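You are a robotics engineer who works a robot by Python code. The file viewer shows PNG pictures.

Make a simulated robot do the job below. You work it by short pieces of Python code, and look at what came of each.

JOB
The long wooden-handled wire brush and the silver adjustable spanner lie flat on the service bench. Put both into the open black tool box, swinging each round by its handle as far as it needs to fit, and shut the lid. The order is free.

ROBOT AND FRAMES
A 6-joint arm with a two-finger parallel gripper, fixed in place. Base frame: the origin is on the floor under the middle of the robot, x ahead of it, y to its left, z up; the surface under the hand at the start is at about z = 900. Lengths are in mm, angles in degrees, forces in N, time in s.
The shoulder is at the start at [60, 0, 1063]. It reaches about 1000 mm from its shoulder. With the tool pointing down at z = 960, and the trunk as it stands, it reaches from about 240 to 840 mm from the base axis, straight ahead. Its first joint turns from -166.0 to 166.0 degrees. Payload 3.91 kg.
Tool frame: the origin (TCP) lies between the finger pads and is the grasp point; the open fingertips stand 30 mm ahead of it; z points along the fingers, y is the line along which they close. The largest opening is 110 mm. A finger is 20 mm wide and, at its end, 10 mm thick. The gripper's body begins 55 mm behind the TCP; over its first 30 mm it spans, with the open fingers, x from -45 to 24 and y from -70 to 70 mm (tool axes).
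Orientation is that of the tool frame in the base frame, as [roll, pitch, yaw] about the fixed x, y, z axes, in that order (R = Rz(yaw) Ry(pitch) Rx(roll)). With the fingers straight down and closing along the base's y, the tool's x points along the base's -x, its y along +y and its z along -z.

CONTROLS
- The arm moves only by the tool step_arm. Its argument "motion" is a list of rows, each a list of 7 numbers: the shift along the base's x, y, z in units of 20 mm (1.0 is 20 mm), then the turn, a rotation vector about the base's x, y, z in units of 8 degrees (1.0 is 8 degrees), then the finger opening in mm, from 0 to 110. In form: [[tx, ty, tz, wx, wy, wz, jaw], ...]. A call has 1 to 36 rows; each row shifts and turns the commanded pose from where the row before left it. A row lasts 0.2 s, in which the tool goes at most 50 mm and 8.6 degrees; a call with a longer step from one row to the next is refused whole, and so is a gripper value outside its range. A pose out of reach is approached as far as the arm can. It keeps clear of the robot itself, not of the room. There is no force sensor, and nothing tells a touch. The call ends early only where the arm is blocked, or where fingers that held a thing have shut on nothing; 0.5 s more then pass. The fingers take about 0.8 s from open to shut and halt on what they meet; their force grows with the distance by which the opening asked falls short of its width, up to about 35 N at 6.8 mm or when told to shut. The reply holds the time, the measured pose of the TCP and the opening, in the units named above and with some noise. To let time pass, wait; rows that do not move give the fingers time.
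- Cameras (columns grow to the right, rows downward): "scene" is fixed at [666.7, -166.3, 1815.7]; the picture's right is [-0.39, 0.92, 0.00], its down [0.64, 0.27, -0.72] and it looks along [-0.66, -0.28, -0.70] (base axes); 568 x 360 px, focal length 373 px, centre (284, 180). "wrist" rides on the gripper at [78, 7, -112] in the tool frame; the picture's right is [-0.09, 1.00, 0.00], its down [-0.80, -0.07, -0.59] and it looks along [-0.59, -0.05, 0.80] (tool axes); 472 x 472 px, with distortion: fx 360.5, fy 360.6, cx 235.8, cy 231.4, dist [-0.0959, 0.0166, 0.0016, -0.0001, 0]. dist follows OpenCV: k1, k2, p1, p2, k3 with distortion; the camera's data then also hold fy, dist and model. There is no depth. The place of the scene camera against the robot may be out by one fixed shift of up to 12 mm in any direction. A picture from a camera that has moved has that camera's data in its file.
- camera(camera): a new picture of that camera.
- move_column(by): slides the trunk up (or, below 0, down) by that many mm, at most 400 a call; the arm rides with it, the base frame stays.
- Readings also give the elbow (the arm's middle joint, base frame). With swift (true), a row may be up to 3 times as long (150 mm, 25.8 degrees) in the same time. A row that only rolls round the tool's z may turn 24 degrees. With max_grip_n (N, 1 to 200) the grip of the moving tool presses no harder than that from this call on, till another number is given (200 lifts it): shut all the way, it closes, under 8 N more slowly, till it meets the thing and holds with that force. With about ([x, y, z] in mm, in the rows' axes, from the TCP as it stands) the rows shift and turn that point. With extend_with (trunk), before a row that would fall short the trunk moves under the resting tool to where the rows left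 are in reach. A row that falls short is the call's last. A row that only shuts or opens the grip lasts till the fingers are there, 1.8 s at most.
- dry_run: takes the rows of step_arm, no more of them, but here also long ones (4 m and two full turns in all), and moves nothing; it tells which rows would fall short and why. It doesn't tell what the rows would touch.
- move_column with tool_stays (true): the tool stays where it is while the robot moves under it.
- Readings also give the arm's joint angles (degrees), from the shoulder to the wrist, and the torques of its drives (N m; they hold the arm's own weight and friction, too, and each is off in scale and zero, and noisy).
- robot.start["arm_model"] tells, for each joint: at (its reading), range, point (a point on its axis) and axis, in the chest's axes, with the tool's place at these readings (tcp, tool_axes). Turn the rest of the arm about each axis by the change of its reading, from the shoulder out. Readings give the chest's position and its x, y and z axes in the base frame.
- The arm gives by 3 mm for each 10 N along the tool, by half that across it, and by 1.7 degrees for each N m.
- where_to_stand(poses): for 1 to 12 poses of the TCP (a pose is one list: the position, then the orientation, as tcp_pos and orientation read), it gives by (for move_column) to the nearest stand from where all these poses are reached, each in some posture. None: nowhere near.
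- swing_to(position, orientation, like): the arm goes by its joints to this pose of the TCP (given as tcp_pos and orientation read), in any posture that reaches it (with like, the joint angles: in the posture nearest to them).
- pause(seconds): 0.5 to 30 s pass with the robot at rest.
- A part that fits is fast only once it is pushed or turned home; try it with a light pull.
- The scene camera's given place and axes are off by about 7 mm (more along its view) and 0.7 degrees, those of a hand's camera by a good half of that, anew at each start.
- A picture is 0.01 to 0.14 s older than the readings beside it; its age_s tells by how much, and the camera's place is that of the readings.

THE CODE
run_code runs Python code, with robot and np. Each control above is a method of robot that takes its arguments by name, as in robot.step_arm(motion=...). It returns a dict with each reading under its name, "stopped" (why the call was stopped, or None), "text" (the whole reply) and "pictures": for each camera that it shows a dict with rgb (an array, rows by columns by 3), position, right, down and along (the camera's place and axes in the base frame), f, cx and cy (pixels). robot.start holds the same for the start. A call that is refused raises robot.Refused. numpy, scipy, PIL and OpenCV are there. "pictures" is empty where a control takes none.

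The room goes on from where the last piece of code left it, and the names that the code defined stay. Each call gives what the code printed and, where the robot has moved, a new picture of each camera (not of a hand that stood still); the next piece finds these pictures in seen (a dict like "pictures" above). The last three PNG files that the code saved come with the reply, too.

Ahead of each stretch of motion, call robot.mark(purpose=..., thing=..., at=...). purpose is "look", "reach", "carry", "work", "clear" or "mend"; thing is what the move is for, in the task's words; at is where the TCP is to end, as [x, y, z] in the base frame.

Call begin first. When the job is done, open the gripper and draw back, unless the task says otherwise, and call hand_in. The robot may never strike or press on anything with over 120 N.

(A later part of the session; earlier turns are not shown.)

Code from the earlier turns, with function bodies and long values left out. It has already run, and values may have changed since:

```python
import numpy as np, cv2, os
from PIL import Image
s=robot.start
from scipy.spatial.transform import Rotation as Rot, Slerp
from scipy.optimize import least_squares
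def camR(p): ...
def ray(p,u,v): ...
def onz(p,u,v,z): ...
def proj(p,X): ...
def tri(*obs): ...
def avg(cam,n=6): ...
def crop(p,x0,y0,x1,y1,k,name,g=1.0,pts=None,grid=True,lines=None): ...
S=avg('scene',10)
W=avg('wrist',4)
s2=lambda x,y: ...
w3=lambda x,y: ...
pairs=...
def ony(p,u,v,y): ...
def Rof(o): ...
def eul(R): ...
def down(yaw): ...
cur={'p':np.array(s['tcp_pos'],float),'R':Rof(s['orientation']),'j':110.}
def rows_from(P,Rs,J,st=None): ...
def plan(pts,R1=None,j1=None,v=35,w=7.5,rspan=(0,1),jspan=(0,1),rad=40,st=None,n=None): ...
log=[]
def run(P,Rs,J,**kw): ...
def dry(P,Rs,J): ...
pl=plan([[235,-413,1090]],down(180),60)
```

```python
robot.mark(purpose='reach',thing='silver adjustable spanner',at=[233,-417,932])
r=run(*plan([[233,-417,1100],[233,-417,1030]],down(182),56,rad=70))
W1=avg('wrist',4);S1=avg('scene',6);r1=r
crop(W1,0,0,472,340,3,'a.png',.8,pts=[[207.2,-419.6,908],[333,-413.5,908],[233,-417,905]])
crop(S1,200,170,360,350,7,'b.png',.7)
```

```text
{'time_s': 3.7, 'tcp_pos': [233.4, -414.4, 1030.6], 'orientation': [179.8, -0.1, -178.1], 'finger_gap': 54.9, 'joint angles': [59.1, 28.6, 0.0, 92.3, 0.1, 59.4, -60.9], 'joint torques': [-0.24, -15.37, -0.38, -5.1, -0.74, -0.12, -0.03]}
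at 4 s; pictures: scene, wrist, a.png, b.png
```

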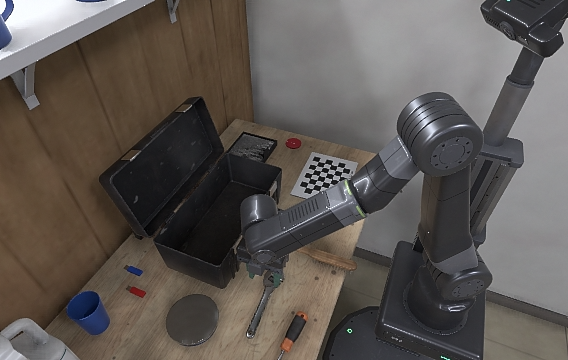

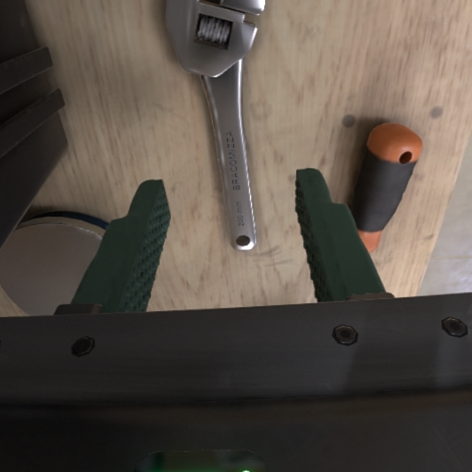

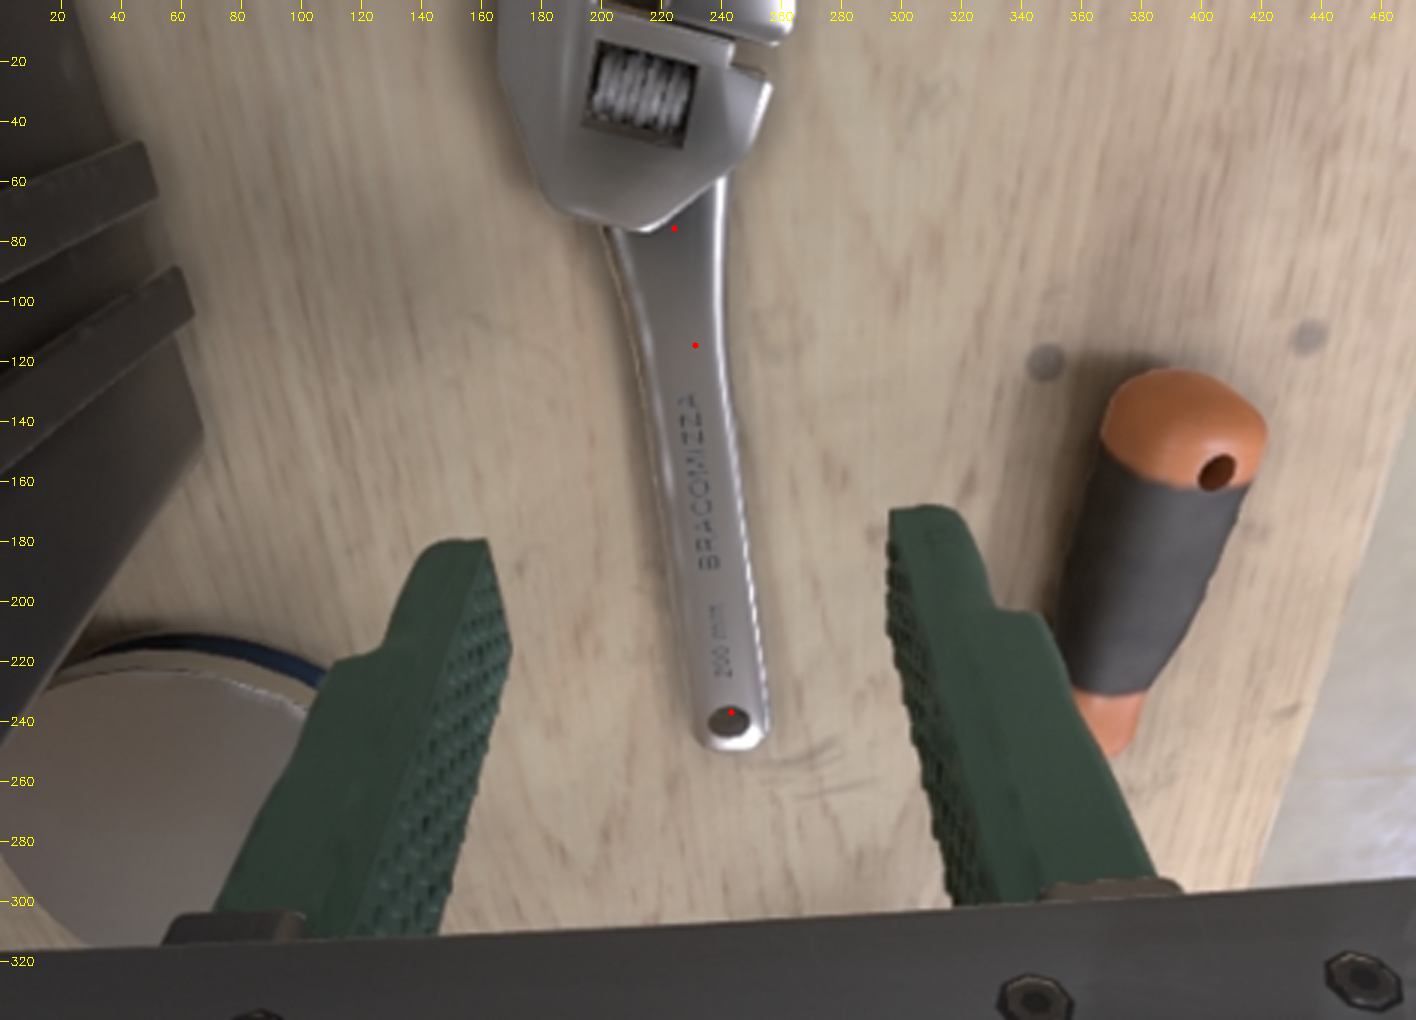

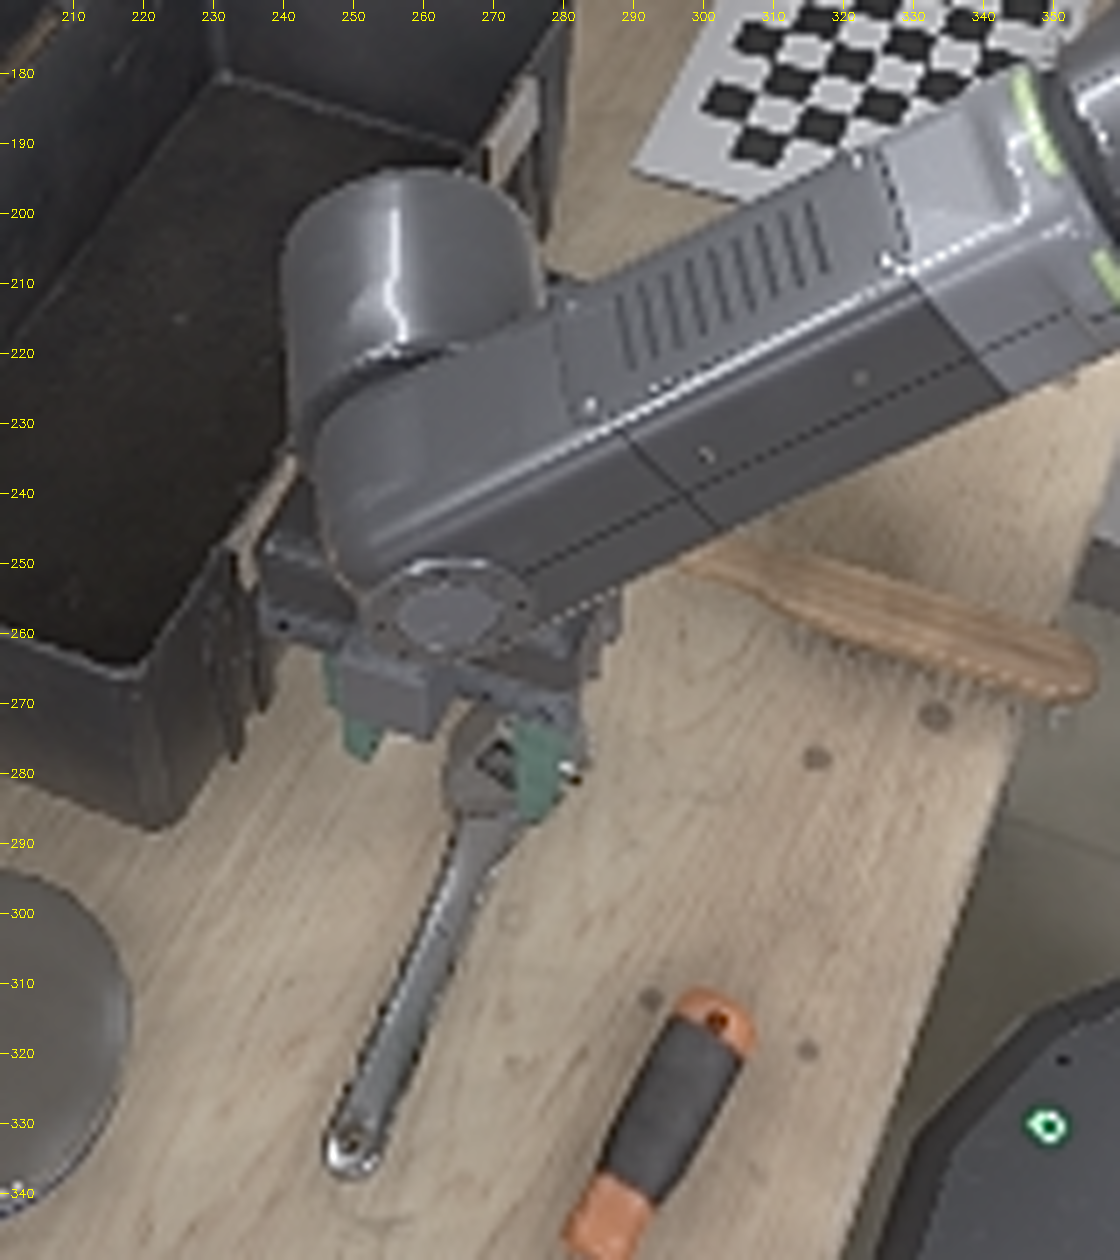

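```python
a3=lambda x,y:(W1,(x+.5)/3-.5,(y+.5)/3-.5)
def blob(p,u,v,r):
    g=np.array(p['rgb'],float).mean(2)
    for i in range(4):
        yy,xx=np.mgrid[int(v-r*1.6):int(v+r*1.6)+2,int(u-r*1.6):int(u+r*1.6)+2]
        d=np.hypot(xx-u,yy-v);G=g[yy,xx];ring=(d>r)&(d<r*1.5)
        bg=np.median(G[ring]);w=np.clip(bg-G-.3*(bg-G[d<r].min()),0,None)*(d<r)
        u,v=(w*xx).sum()/w.sum(),(w*yy).sum()/w.sum()
    return p,u,v
T={'knot1':[blob(*w3(633,226),4.5),blob(*a3(1046,362),8),blob(*s2(1016,1164),2.5)],
'knot2':[blob(*w3(756,205),4.5),blob(*a3(1308,337),8),blob(*s2(1127,1199),3)],
'sphole':[blob(*w3(511,421),4.5),blob(*a3(729,721),8),s2(801,1267)],
'sdhole':[blob(*w3(696,264),3.5),a3(1217,472),s2(1062,1180)],
'worm':[w3(428,116),a3(641,93),s2(910,993)],
'rib1':[(W,74.5,47.7),a3(143,142)],'rib2':[(W,79.7,66),a3(180,266)],'boxcorner':[(W,83,93),a3(203,432)]}
for k,o in T.items(): print(k,*tri(*o[:2]),[np.array(x[1:]) for x in o])
print(W1['position'],W['position'])
c=robot.camera(camera='wrist');print(c['text'])
for n,(x,y) in {'neck':(650,232),'L1':(640,340),'R1':(728,340),'L2':(664,480),'R2':(742,480),'L3':(690,680),'R3':(765,680),'hole':(729,721)}.items(): print(n,onz(*a3(x,y),907))
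```

```text
knot1 [ 247.5 -330.1  895.4] [0.3 0.3] [array([215.8,  78. ]), array([355.1, 124.9]), array([292.6, 312.5])]
knot2 [ 237.4 -276.6  901.4] [0.8 0.8] [array([251.4,  68.2]), array([435.3, 112.3]), array([314.9, 319.6])]
sphole [ 333.4 -413.7  910.4] [1. 1.] [array([170.2, 140.4]), array([242.2, 239.9]), array([249.8, 333. ])]
sdhole [ 255.3 -307.1  933.5] [0.6 0.6] [array([231.5,  88.3]), array([405.3, 157. ]), array([302. , 315.6])]
worm [ 180.6 -424.   909.9] [0.4 0.4] [array([142.3,  38.3]), array([213.3,  30.7]), array([271.6, 278.2])]
rib1 [ 178.9 -515.1  928.4] [0.4 0.4] [array([74.5, 47.7]), array([47.3, 47. ])]
rib2 [ 204.  -518.7  920.7] [0.2 0.2] [array([79.7, 66. ]), array([59.7, 88.3])]
boxcorner [ 245.1 -532.5  906. ] [0.4 0.4] [array([83, 93]), array([ 67.3, 143.7])]
[ 155.4 -410.8 1140.9] [ 121.2 -289.7 1455.6]
taken
neck [ 207.9 -424.6  907. ]
L1 [ 230.6 -428.8  907. ]
R1 [ 231.8 -409.6  907. ]
L2 [ 264.3 -426.2  907. ]
R2 [ 265.4 -407.8  907. ]
L3 [ 322.4 -423.9  907. ]
R3 [ 323.6 -404.   907. ]
hole [ 336.8 -414.2  907. ]
at 4 s; pictures: none, as the robot has not moved
```

```python
T['knot1']=[w3(633,226),a3(1046,362),s2(1016,1164)]
print(tri(*T['knot1'][:2]))
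cur['p']=np.array([233.4,-415.3,1029.8])
r=run(*plan([[231,-419,931]],down(183),48,v=25));r2=r
W2=avg('wrist',4);S2=avg('scene',4)
print(W2['position'])
crop(W2,0,0,472,340,3,'a.png',.8,pts=[tri(*T[k][:2])[0] for k in T])
```

```text
(array([ 241.6, -336.9,  900.8]), array([0.7, 0.7]))
{'time_s': 5.3, 'tcp_pos': [231.7, -419.7, 931.0], 'orientation': [179.9, -0.1, -177.2], 'finger_gap': 49.3, 'joint angles': [59.4, 38.9, 0.0, 96.6, 0.1, 44.5, -62.3], 'joint torques': [0.02, -17.69, -0.13, -3.7, -0.57, -0.04, -0.09]}
[ 154.2 -416.4 1043.6]
at 5 s; pictures: scene, wrist, a.png
```

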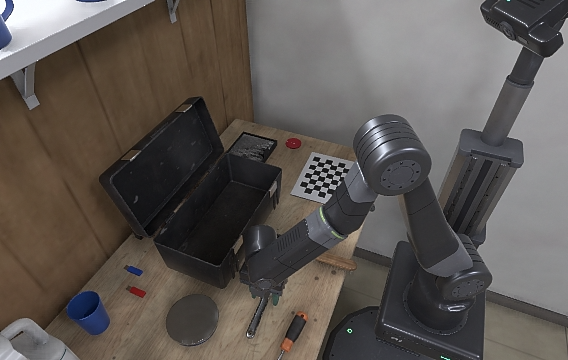

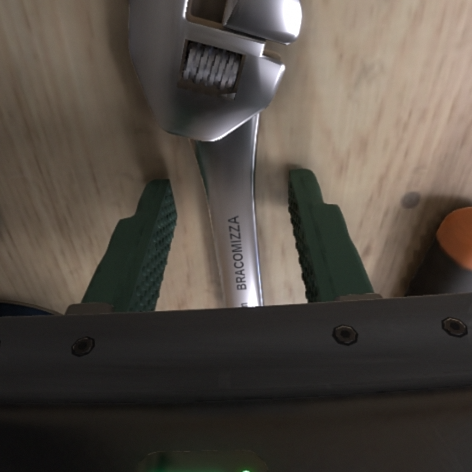

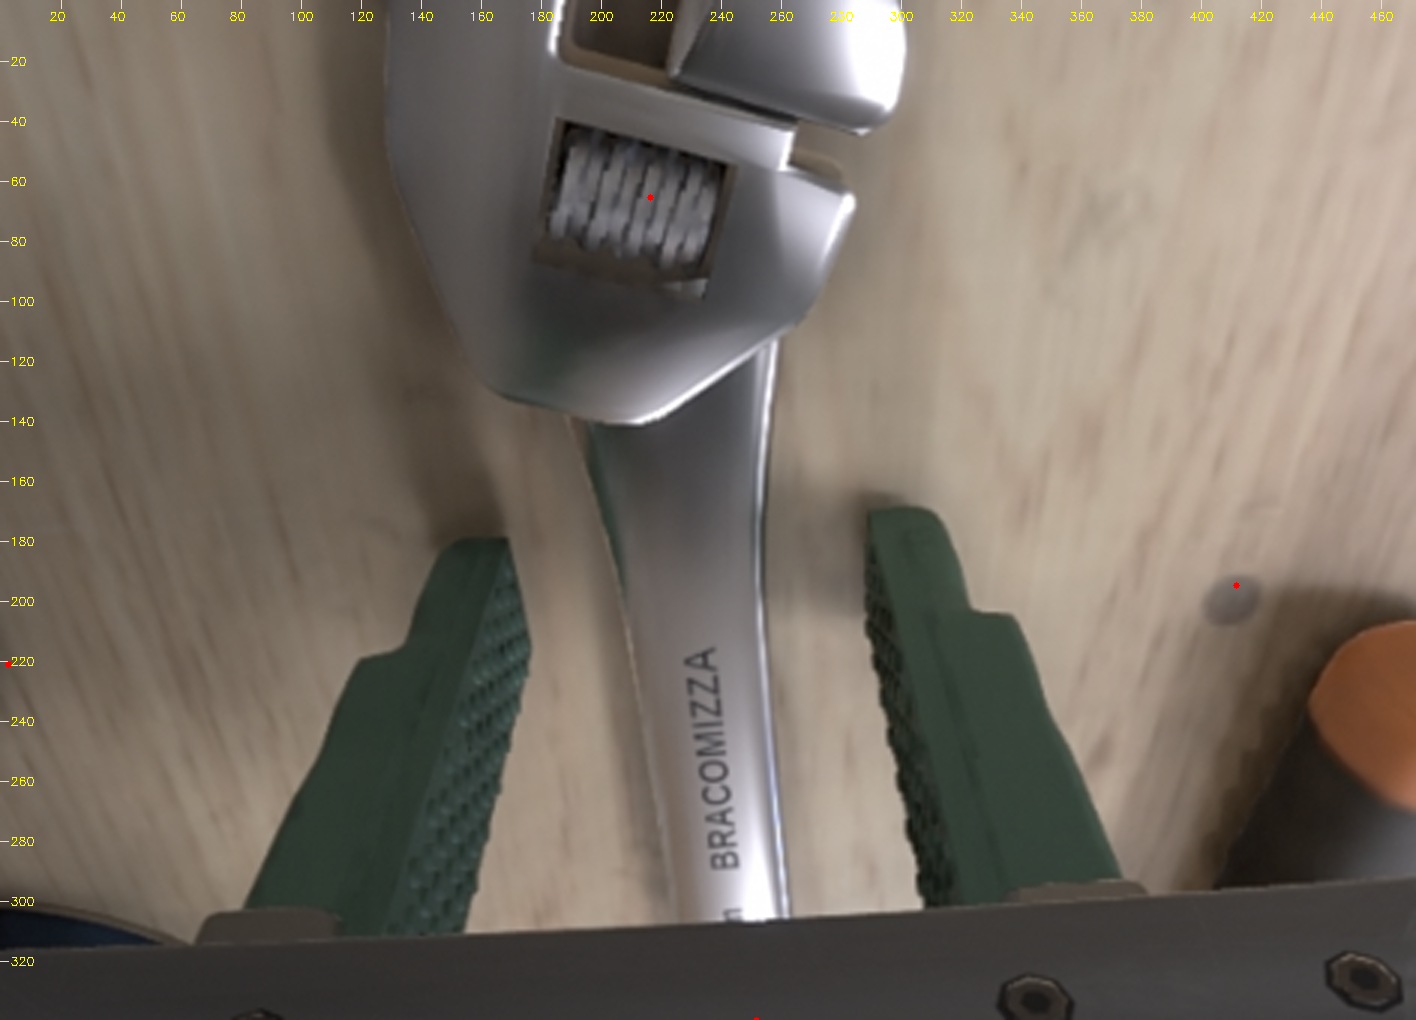

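```python
def ortho(p,x0,x1,y0,y1,z,res=.5):
    xs=np.arange(x0,x1,res);ys=np.arange(y0,y1,res);X,Y=np.meshgrid(xs,ys,indexing='ij')
    q=proj(p,np.c_[X.ravel(),Y.ravel(),np.full(X.size,z)]).astype(np.float32)
    return cv2.remap(np.array(p['rgb'],np.float32),q[:,0].reshape(X.shape),q[:,1].reshape(X.shape),cv2.INTER_CUBIC)
def match(pa,pb,x,y,z,h=12,sr=7,res=.25,sig=.8):
    f=lambda im:cv2.GaussianBlur(im.mean(2),(0,0),sig/res)-cv2.GaussianBlur(im.mean(2),(0,0),4/res)
    A=f(ortho(pa,x-h-sr,x+h+sr,y-h-sr,y+h+sr,z,res));B=f(ortho(pb,x-h-sr,x+h+sr,y-h-sr,y+h+sr,z,res));m=int(sr/res)
    c=cv2.matchTemplate(B,A[m:-m,m:-m],cv2.TM_CCOEFF_NORMED);i,j=np.unravel_index(c.argmax(),c.shape)
    return (pb,*proj(pb,[x+i*res-sr,y+j*res-sr,z])[0]),c.max()
b3=lambda x,y:(W2,(x+.5)/3-.5,(y+.5)/3-.5)
for k,(u,v,z) in {'k':(410,199,900),'g1':(372,70,900),'g2':(60,110,900),'g3':(70,200,900),'g4':(350,140,900),'g5':(420,60,900),'txt':(238,250,908)}.items():
    X=onz(W2,u,v,z);o1,c1=match(W2,W1,*X,h=12 if k not in('txt','k') else 6);o0,c0=match(W2,W,*X,h=12 if k not in('txt','k') else 6,sig=1.2)
    print(k,round(c1,2),round(c0,2),*tri((W2,u,v),o1),*tri((W2,u,v),o0))
print('A',tri(b3(700,648),a3(688,398)),'B',tri(b3(725,868),a3(709,570)))
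for n,(a,b) in {'w1':((556,117),(596,41)),'w2':((736,165),(699,66)),'w3':((705,297),(683,148)),'w4':((531,258),(582,124))}.items(): print(n,tri(b3(*a),a3(*b)))
for u,v in [(169,179),(288.5,169.5)]:
    o,d=ray(W2,u,v);print(o+d*152.5/(d@W2['along']))
```

```text
k 1.0 0.97 [ 240.7 -339.2  905.3] [0.6 0.6] [ 241.1 -337.6  902.8] [1.7 1.7]
g1 0.82 0.97 [ 186.2 -364.5  898.2] [0.1 0.1] [ 184.8 -364.7  899.3] [1. 1.]
g2 0.96 0.89 [ 192.3 -481.8  914.3] [0.6 0.6] [ 191.2 -478.9  918.9] [1.2 1.2]
g3 0.96 0.95 [ 232.6 -491.   911.2] [0.8 0.8] [ 232.1 -489.8  911.9] [1.5 1.5]
g4 0.92 0.9 [ 212.1 -370.9  904. ] [0.6 0.6] [ 212.2 -370.   901.6] [1.4 1.4]
g5 0.59 0.82 [ 184.9 -347.   898.7] [2.7 2.7] [ 181.1 -346.9  900. ] [1. 1.]
txt 0.8 0.87 [ 266.1 -416.5  907.7] [2.9 2.9] [ 267.5 -416.5  903.6] [3.3 3.3]
A (array([ 242.4, -419.9,  912.7]), array([0.9, 0.9])) B (array([ 283.7, -417.6,  916.7]), array([0.8, 0.8]))
w1 (array([ 169.5, -430.8,  928. ]), array([0.9, 0.9]))
w2 (array([ 177. , -413.2,  911.1]), array([0.7, 0.7]))
w3 (array([ 190.5, -417.2,  916.7]), array([0.7, 0.7]))
w4 (array([ 183.1, -435. ,  927.1]), array([1., 1.]))
[ 225.8 -447.3  907.7]
[ 224.6 -396.4  905.4]
at 5 s; pictures: none, as the robot has not moved
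```

```python
def adj(p,d,dw=None):
    q=dict(p);R=camR(p);U,_,Vt=np.linalg.svd(R);R=U@Vt
    pos=np.array(p['position'],float)+R.T@d[:3];R=Rot.from_rotvec(d[3:6],degrees=True).as_matrix()@R
    if dw is not None:
        pos=pos+dw[:3];R=R@Rot.from_rotvec(dw[3:6],degrees=True).as_matrix()
    q.update(position=pos,right=R[0],down=R[1],along=R[2]);return q
def BA(T,flat,views,extra=None,show=True):
    names=list(T);vid={id(v):i for i,v in enumerate(views)};nv=len(views)
    X0=np.array([tri(*T[k])[0] for k in names])
    def cams(x): return [adj(v,x[:6],x[13+6*i:19+6*i]) for i,v in enumerate(views)],adj(S,x[6:12])
    def res(x):
        C,Sc=cams(x);X=x[13+6*nv:].reshape(-1,3);r=[x[:6]/[2,2,3,.3,.3,.3],x[6:12]/[7,7,9,.5,.5,.5],[(x[12]-900)/10],x[13:13+6*nv]/np.tile([.7,.7,.7,.12,.12,.12],nv)]
        for k,P in zip(names,X):
            for p,u,v in T[k]:
                c=C[vid[id(p)]] if id(p) in vid else Sc
                e=(proj(c,P)[0]-[u,v])/(.8 if id(p) in vid else .5);r.append(e/(1+(e/2)**2)**.25)
            if k in flat: r.append([(P[2]-x[12])/.2])
        if extra: r.append(extra(C,Sc))
        return np.concatenate(r)
    x0=np.r_[np.zeros(12),900,np.zeros(6*nv),X0.ravel()];o=least_squares(res,x0);x=o.x
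    sd=np.sqrt(np.diag(np.linalg.pinv(o.jac.T@o.jac)))
    X=dict(zip(names,x[13+6*nv:].reshape(-1,3)))
    if show:
        with np.printoptions(precision=2): print('cost',o.cost,'wrist',x[:6],'scene',x[6:12],'bench',x[12],sd[12]);print(x[13:13+6*nv].reshape(-1,6))
    return x,X,*cams(x)
flat={'knot1','knot2','spot'}
T['spot']=[w3(220,38),s2(799,893)]
T['knot1'].append(b3(1231,599))
T['rimc']=[s2(648,932),w3(162,390)]
T['A']=[b3(700,648),a3(688,398)];T['B']=[b3(725,868),a3(709,570)]
for n,(a,b) in {'w1':((556,117),(596,41)),'w2':((736,165),(699,66)),'w3':((705,297),(683,148)),'w4':((531,258),(582,124))}.items(): T[n]=[b3(*a),a3(*b)]
for i,(u,v) in enumerate([(372,70),(60,110),(70,200),(350,140),(40,50),(30,250),(420,120),(380,230)]):
    X=onz(W2,u,v,902);o=[(W2,u,v)]
    for Wk in (W1,W):
        m,c=match(W2,Wk,*X,h=11,sr=5,sig=1.)
        if c>.88:o.append(m)
    if len(o)>1: T['g%d'%i]=o;flat.add('g%d'%i)
for i,(u,v) in enumerate([(100,50),(110,140),(320,40),(400,40),(270,255),(200,280),(290,120),(420,240)]):
    X=onz(W1,u,v,902);m,c=match(W1,W,*X,h=14,sr=5,sig=1.2)
    if c>.88: T['h%d'%i]=[(W1,u,v),m];flat.add('h%d'%i)
x,X,C,Sc=BA(T,flat,[W,W1,W2])
for k in X: print(k,X[k])
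for u,v in [(169,179),(288.5,169.5)]:
    o,d=ray(C[2],u,v);print('tip',o+d*152.5/(d@C[2]['along']))
```

```text
cost 7.556127630266218 wrist [ 0.69 -0.2   0.97  0.05  0.13  0.29] scene [-7.27 -4.85 -0.34 -0.08  0.29 -0.28] bench 904.2310024503145 2.7590428837593923
[[ 0.12 -0.2  -0.12  0.06  0.02  0.  ]
 [-0.22 -0.31  0.74  0.03 -0.    0.  ]
 [ 0.1   0.59 -0.68 -0.04 -0.02 -0.03]]
knot1 [ 241.2 -339.   904.2]
knot2 [ 237.  -279.3  904.2]
sphole [ 334.7 -415.   910. ]
sdhole [ 254.8 -309.   935.4]
worm [ 180.2 -424.2  920.8]
rib1 [ 183.2 -529.5  901.3]
rib2 [ 209.1 -529.9  900.6]
boxcorner [ 249.  -538.2  897.9]
spot [ 137.8 -516.6  904.2]
rimc [ 258.4 -530.1 1030. ]
A [ 243.7 -419.8  910.2]
B [ 285.6 -417.3  914. ]
w1 [ 171.4 -432.4  913.6]
w2 [ 176.6 -413.2  916.6]
w3 [ 190.8 -417.1  916.5]
w4 [ 184.9 -435.9  919.4]
g0 [ 184.8 -366.5  904.2]
g1 [ 195.1 -485.7  904.2]
g2 [ 236.2 -493.9  904.2]
g3 [ 212.1 -371.1  904.2]
g6 [ 204.  -343.9  904.2]
h0 [ 187.7 -495.5  904.2]
h1 [ 246.3 -503.3  904.2]
h2 [ 190.1 -361.6  904.2]
h3 [ 191.1 -312.5  904.2]
h4 [ 356.9 -392.   904.2]
h5 [ 383.2 -455.2  904.2]
h6 [ 239.3 -378.5  904.2]
h7 [ 347.6 -263.6  904.2]
tip [ 226.5 -446.4  906.3]
tip [ 225.1 -395.5  903.8]
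at 5 s; pictures: none, as the robot has not moved
```

```python
def grip(j,**kw): return run([cur['p']],[cur['R']],[j],**kw)
r=grip(0)
```

```text
{'time_s': 6.3, 'tcp_pos': [232.9, -420.9, 930.5], 'orientation': [179.8, -0.1, -177.2], 'finger_gap': 21.8, 'joint angles': [59.4, 39.0, 0.0, 96.4, 0.1, 44.8, -62.3], 'joint torques': [-0.55, -17.31, -0.5, -3.84, -0.6, -0.1, -0.04]}
at 6 s; pictures: scene, wrist
```

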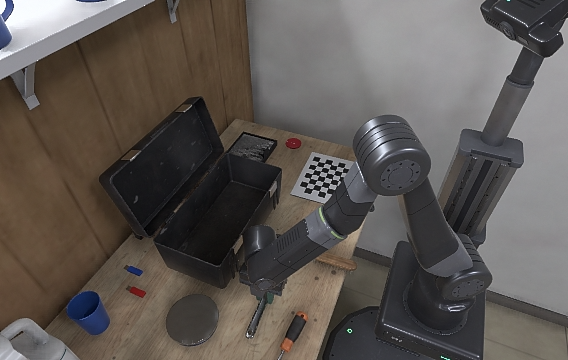

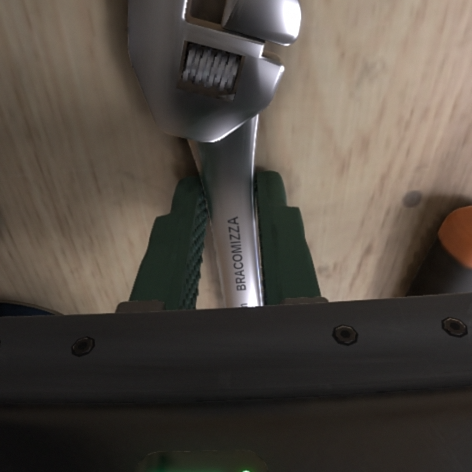

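```python
for z in (1025,1030):
  print(z,[onz(Sc,u,v,z) for (u,v) in [(219,267),(152,241),(226,152),(282,168)]])
print([onz(Sc,u,v,902) for (u,v) in [(223,290),(167,266),(232,180.5)]])
Wg=seen['wrist']
robot.mark(purpose='carry',thing='silver adjustable spanner',at=[20,-646,936])
r=run(*plan([[225,-424,1020]],v=28))
W3=avg('wrist',3);S3=avg('scene',4)
crop(W3,0,0,472,340,3,'a.png',.7)
crop(S3,200,170,360,350,7,'b.png',.7)
```

```text
1025 [array([ 259. , -529.8, 1025. ]), array([ 258.6, -733. , 1025. ]), array([-137.5, -734.8, 1025. ]), array([-136.6, -530.8, 1025. ])]
1030 [array([ 261.6, -527.5, 1030. ]), array([ 261.2, -729.5, 1030. ]), array([-132.4, -731.2, 1030. ]), array([-131.5, -528.5, 1030. ])]
[array([ 254.8, -537.9,  902. ]), array([ 251.1, -724.2,  902. ]), array([-131.8, -723.4,  902. ])]
{'time_s': 7.8, 'tcp_pos': [227.2, -424.6, 1020.4], 'orientation': [179.8, 0.1, -177.1], 'finger_gap': 21.8, 'joint angles': [60.3, 30.0, 0.0, 92.1, 0.1, 58.0, -63.2], 'joint torques': [-0.4, -16.41, -0.02, -5.68, -0.84, -0.08, -0.07]}
at 8 s; pictures: scene, wrist, a.png, b.png
```

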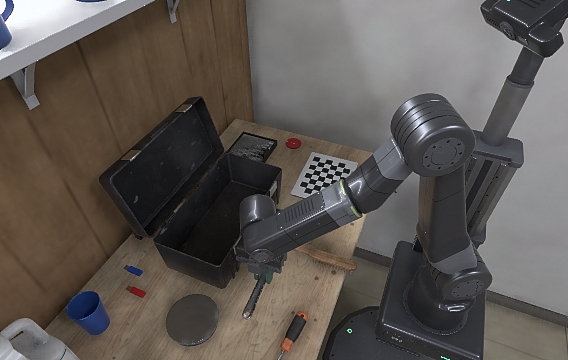

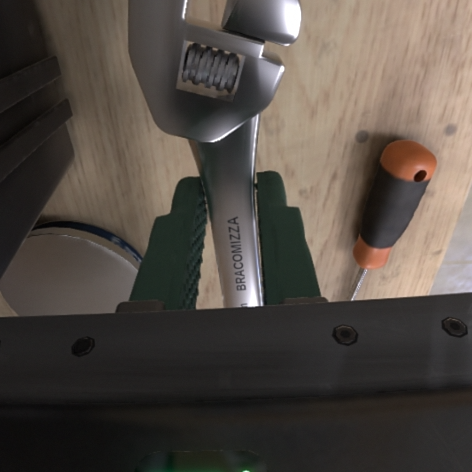

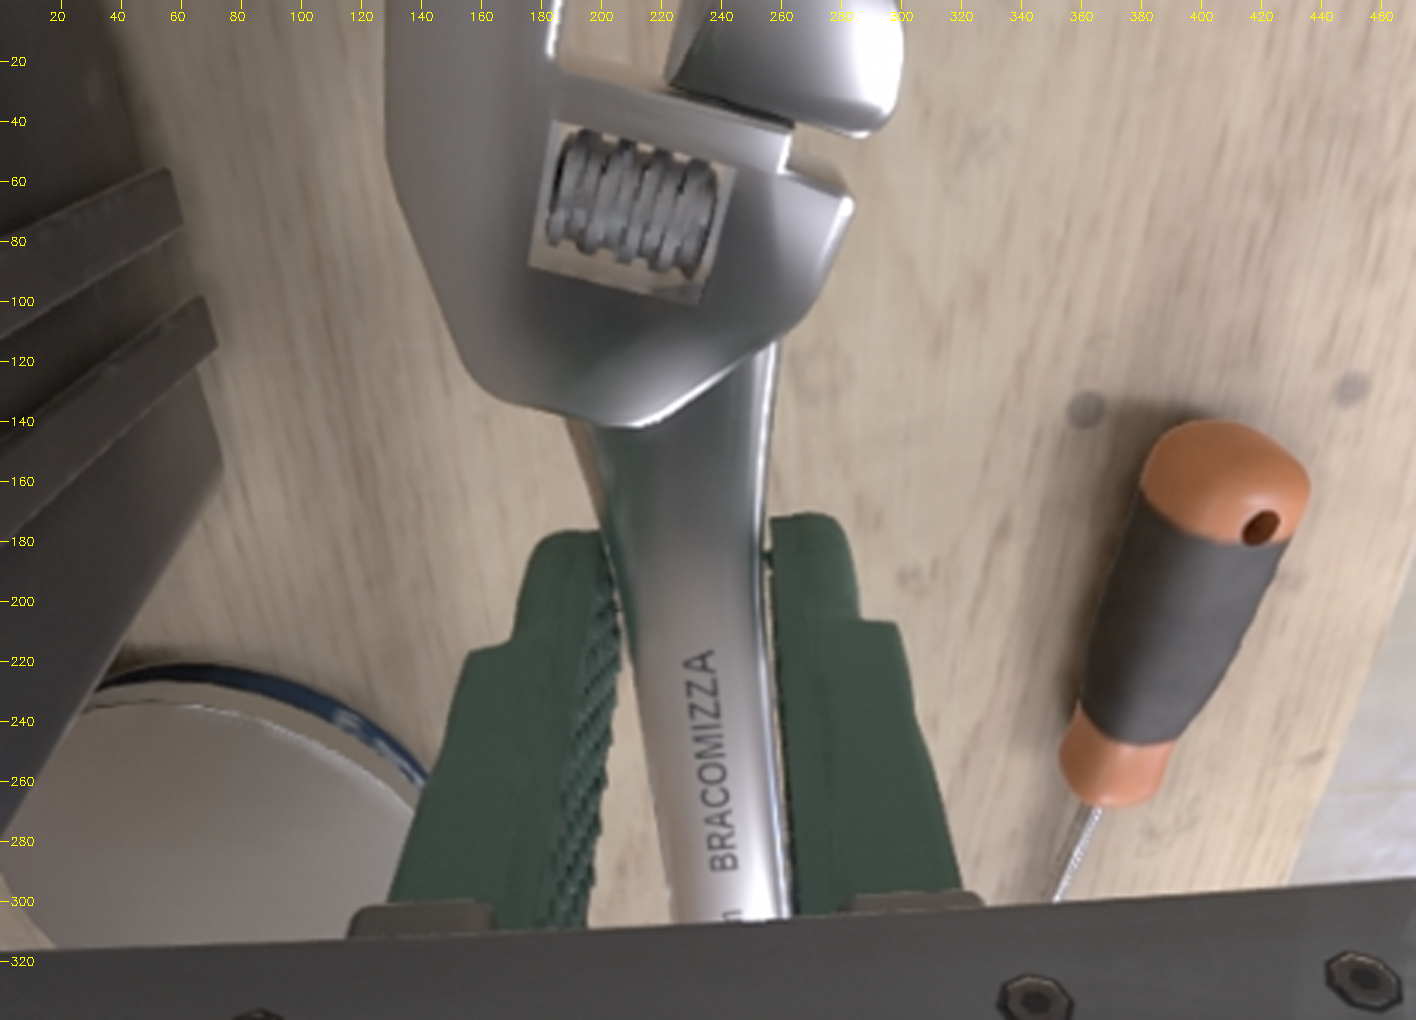

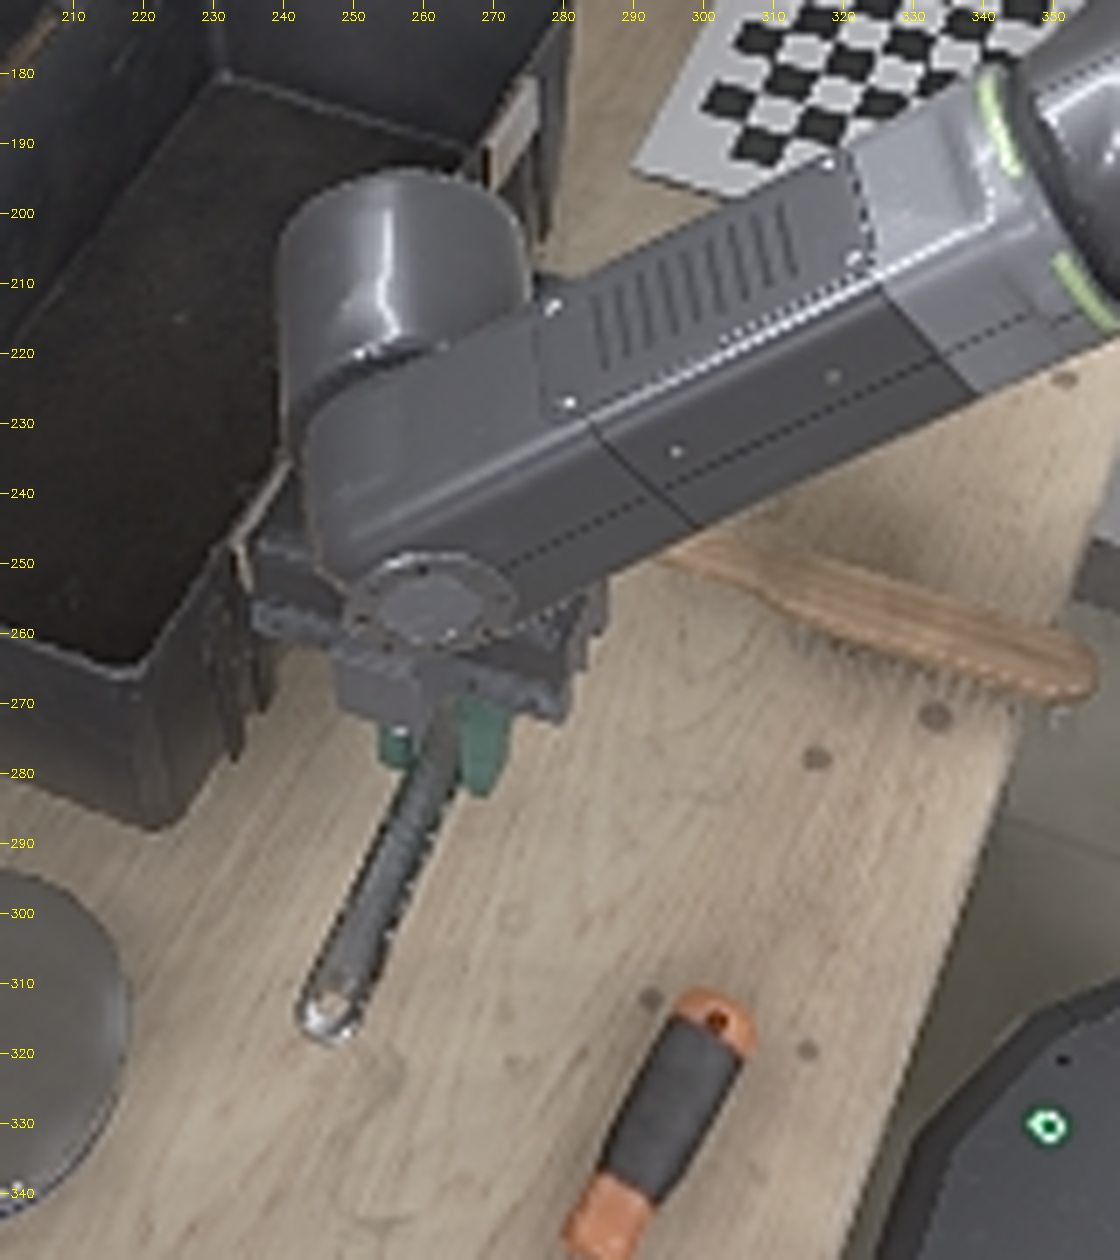

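```python
cur['p']=cur['p']+[1.2,-.8,0]
pl=plan([[215,-440,1105],[30,-640,1105],[22,-647,1075]],down(180),rad=45,v=36);dry(*pl)
r=run(*pl)
W4=avg('wrist',4);S4=avg('scene',4)
rim=[[261,-528,1029],[261,-730,1029],[-132,-730,1029],[-132,-528,1029],[261,-528,1029]]
crop(W4,0,0,472,340,3,'a.png',.6,lines=[rim])
crop(S4,130,70,340,300,6,'b.png',.6)
```

```text
every row is in reach
{'time_s': 11.4, 'tcp_pos': [22.3, -646.8, 1075.6], 'orientation': [179.5, 0.0, -179.8], 'finger_gap': 21.8, 'joint angles': [87.5, 49.2, 0.0, 49.0, 0.0, 82.1, -87.6], 'joint torques': [-0.89, -25.59, -0.04, -7.09, -1.13, -0.06, 0.0]}
at 11 s; pictures: scene, wrist, a.png, b.png
```

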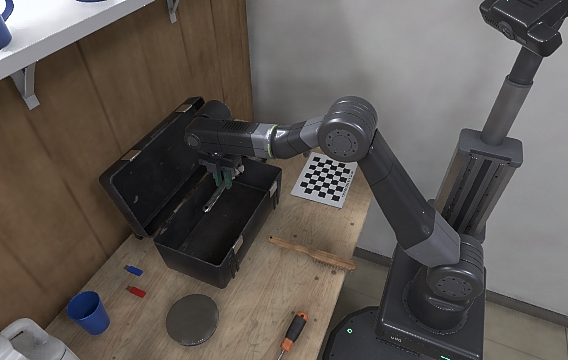

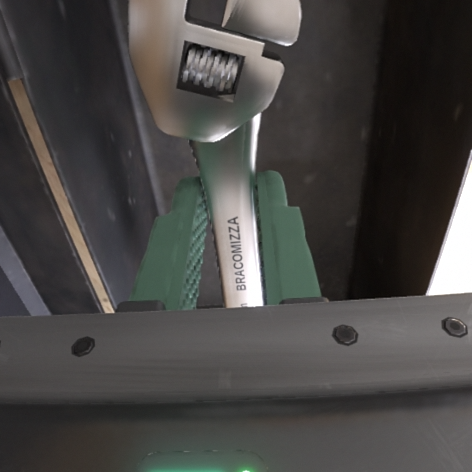

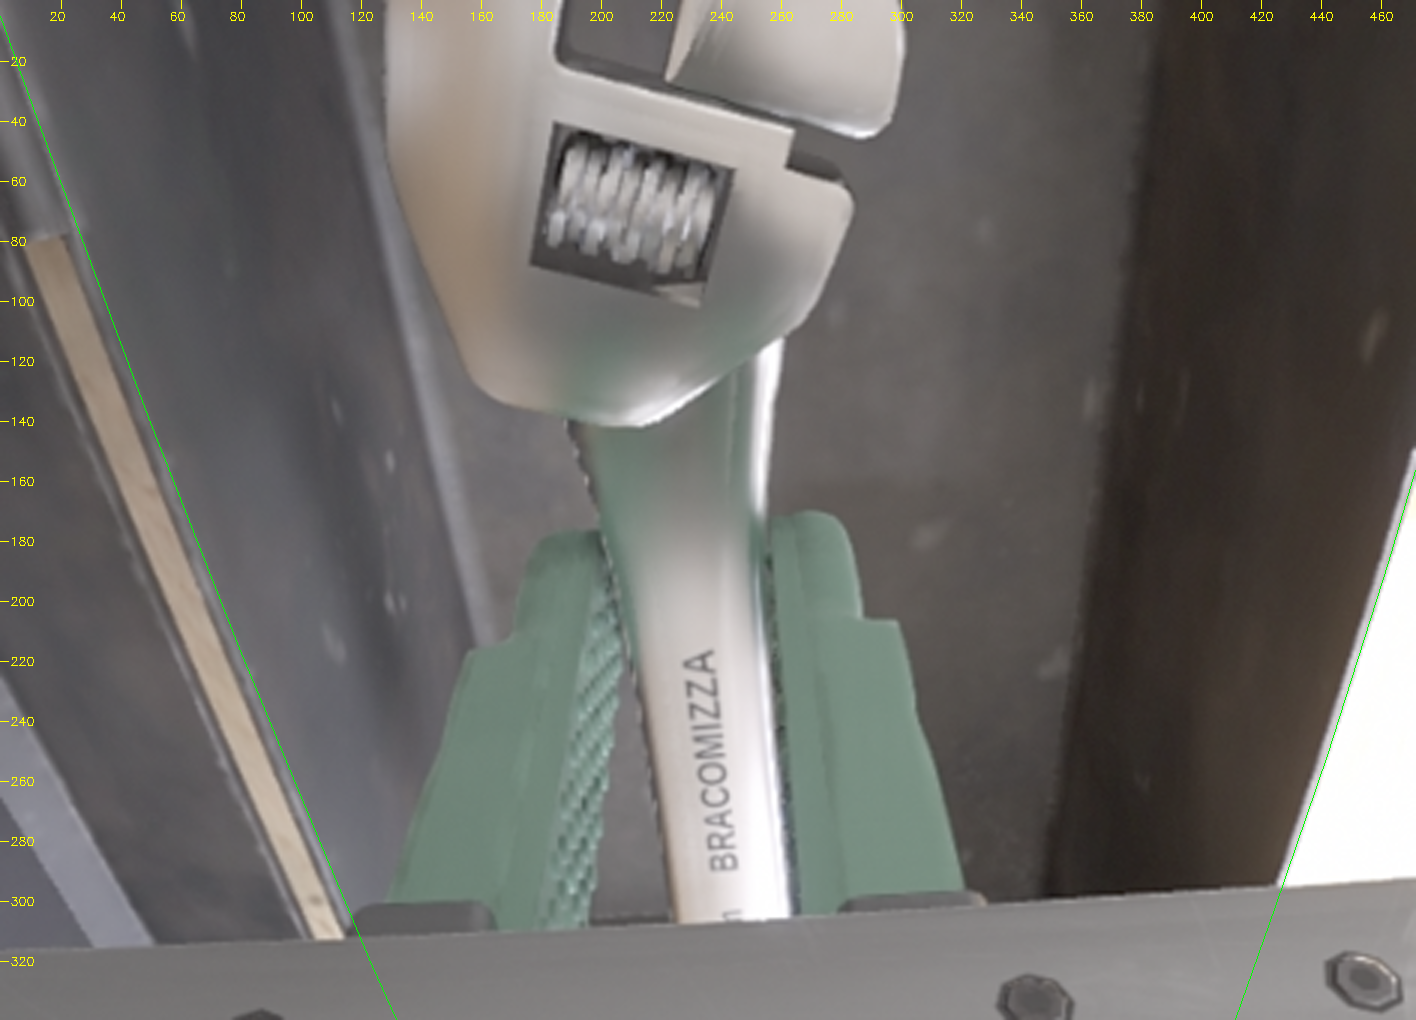

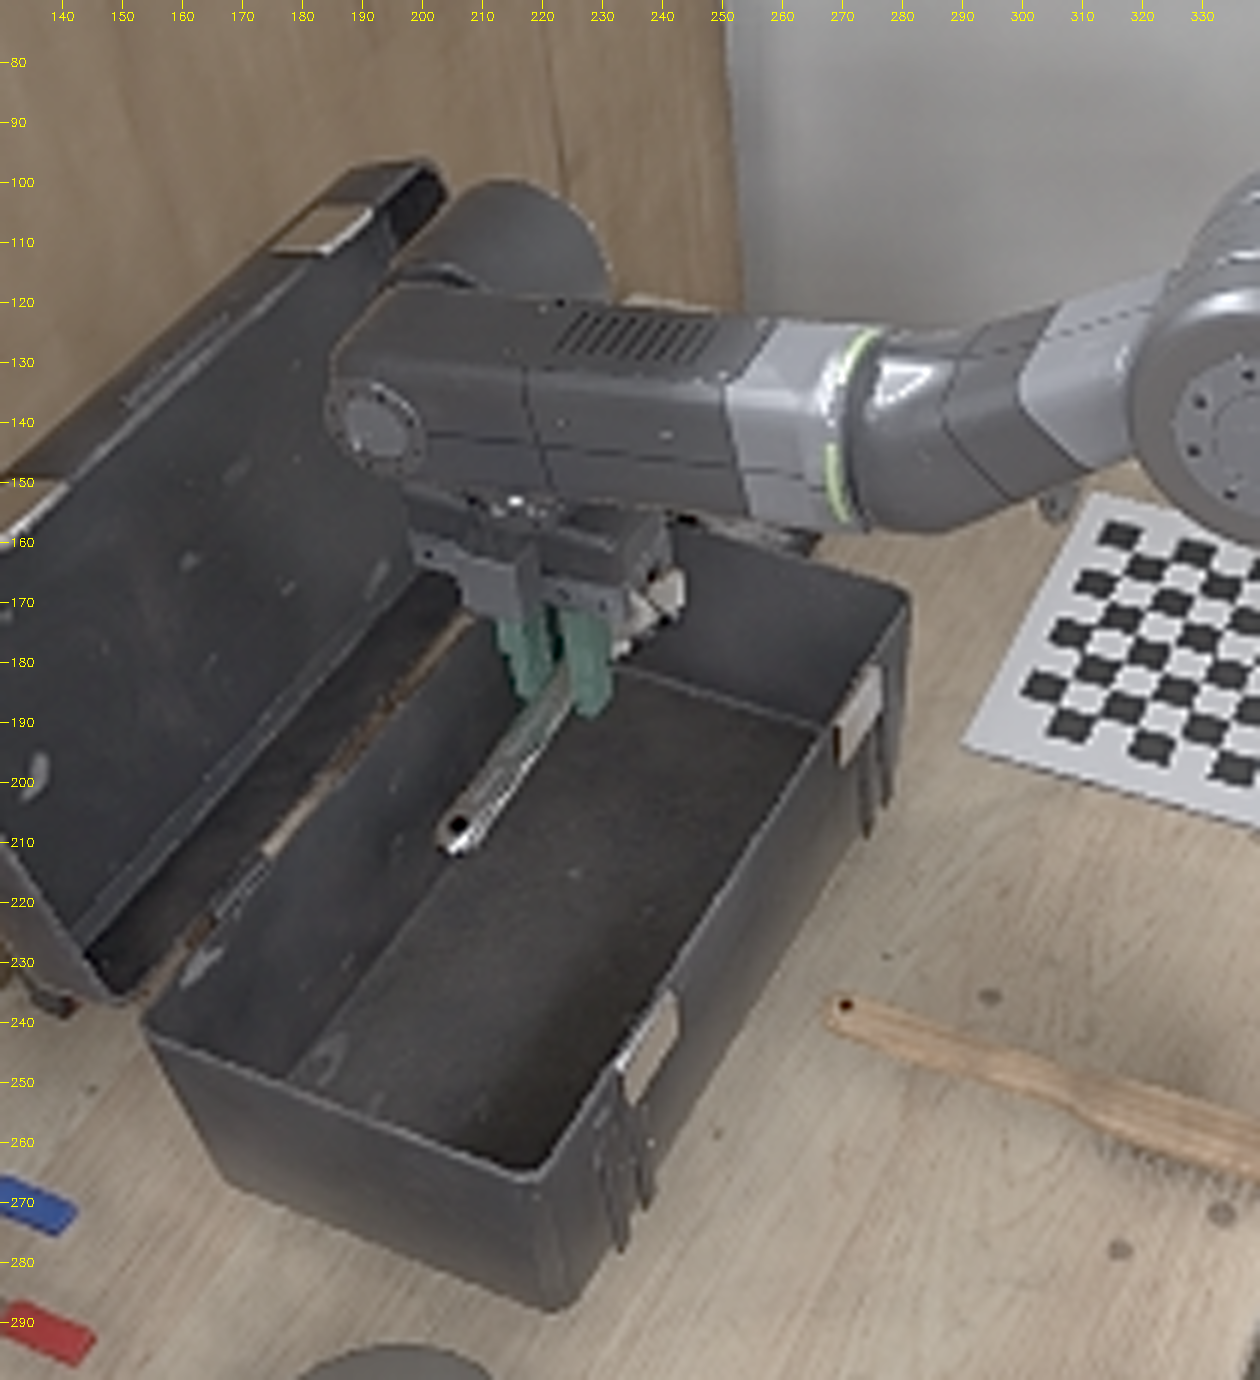

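```python
W4c=adj(W4,x[:6])
print(tri((Sc,225.2,215),(W4c,309,178)))
for z in (903,907,911):
    print(z,onz(W4c,150,160,z),onz(W4c,156,160,z),onz(W4c,367,160,z),onz(Sc,232,181,z),onz(Sc,190,234,z),onz(Sc,255,187.5,z))
print(onz(W4c,62,160,1029),onz(W4c,453,200,1029))
crop(S,170,170,280,270,10,'a.png',.45)
```

```text
(array([  66.8, -611.5,  979. ]), array([14., 14.]))
903 [  72.1 -722.1  903. ] [  72.5 -716.9  903. ] [  87.3 -535.5  903. ] [-128.7 -721.6  903. ] [ 128.4 -727.1  903. ] [-131.1 -632.   903. ]
907 [  70.3 -720.9  907. ] [  70.7 -715.8  907. ] [  85.2 -537.   907. ] [-125.3 -719.2  907. ] [ 130.8 -724.7  907. ] [-127.6 -630.   907. ]
911 [  68.4 -719.7  911. ] [  68.9 -714.7  911. ] [  83.2 -538.4  911. ] [-121.8 -716.8  911. ] [ 133.1 -722.3  911. ] [-124.1 -628.   911. ]
[  10.9 -727.4 1029. ] [  49.8 -531.8 1029. ]
at 11 s; pictures: a.png
```

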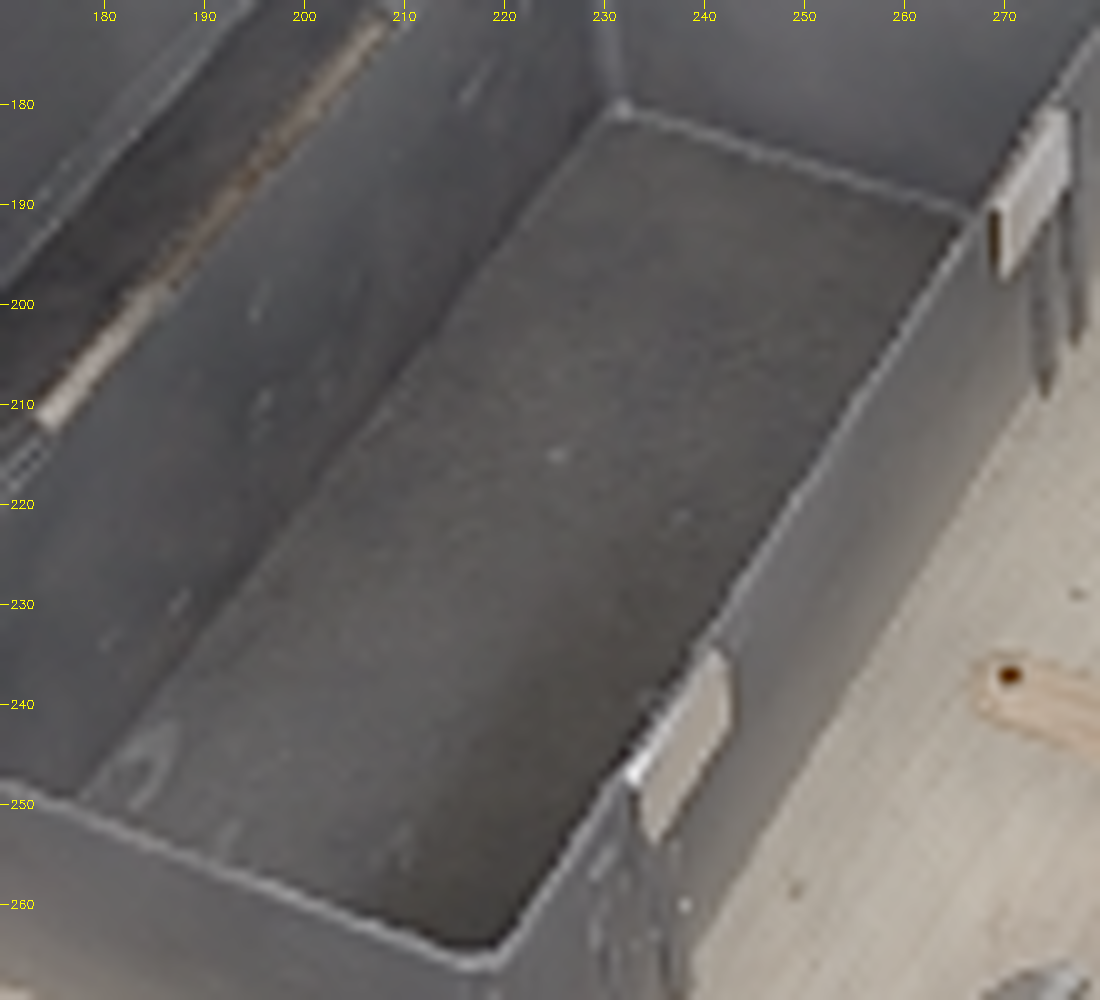

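```python
r=run(*plan([[22,-647,935]],v=24))
W5=avg('wrist',4);S5=avg('scene',4)
crop(W5,0,0,472,340,3,'a.png',.6)
crop(S5,130,100,340,300,6,'b.png',.6)
```

```text
{'time_s': 13.4, 'tcp_pos': [21.3, -644.3, 936.8], 'orientation': [179.5, 0.0, -179.8], 'finger_gap': 21.8, 'joint angles': [87.5, 57.3, 0.0, 57.3, 0.0, 65.6, -87.6], 'joint torques': [-0.26, -25.67, -0.18, -6.55, -1.04, -0.15, -0.06]}
at 13 s; pictures: scene, wrist, a.png, b.png
```

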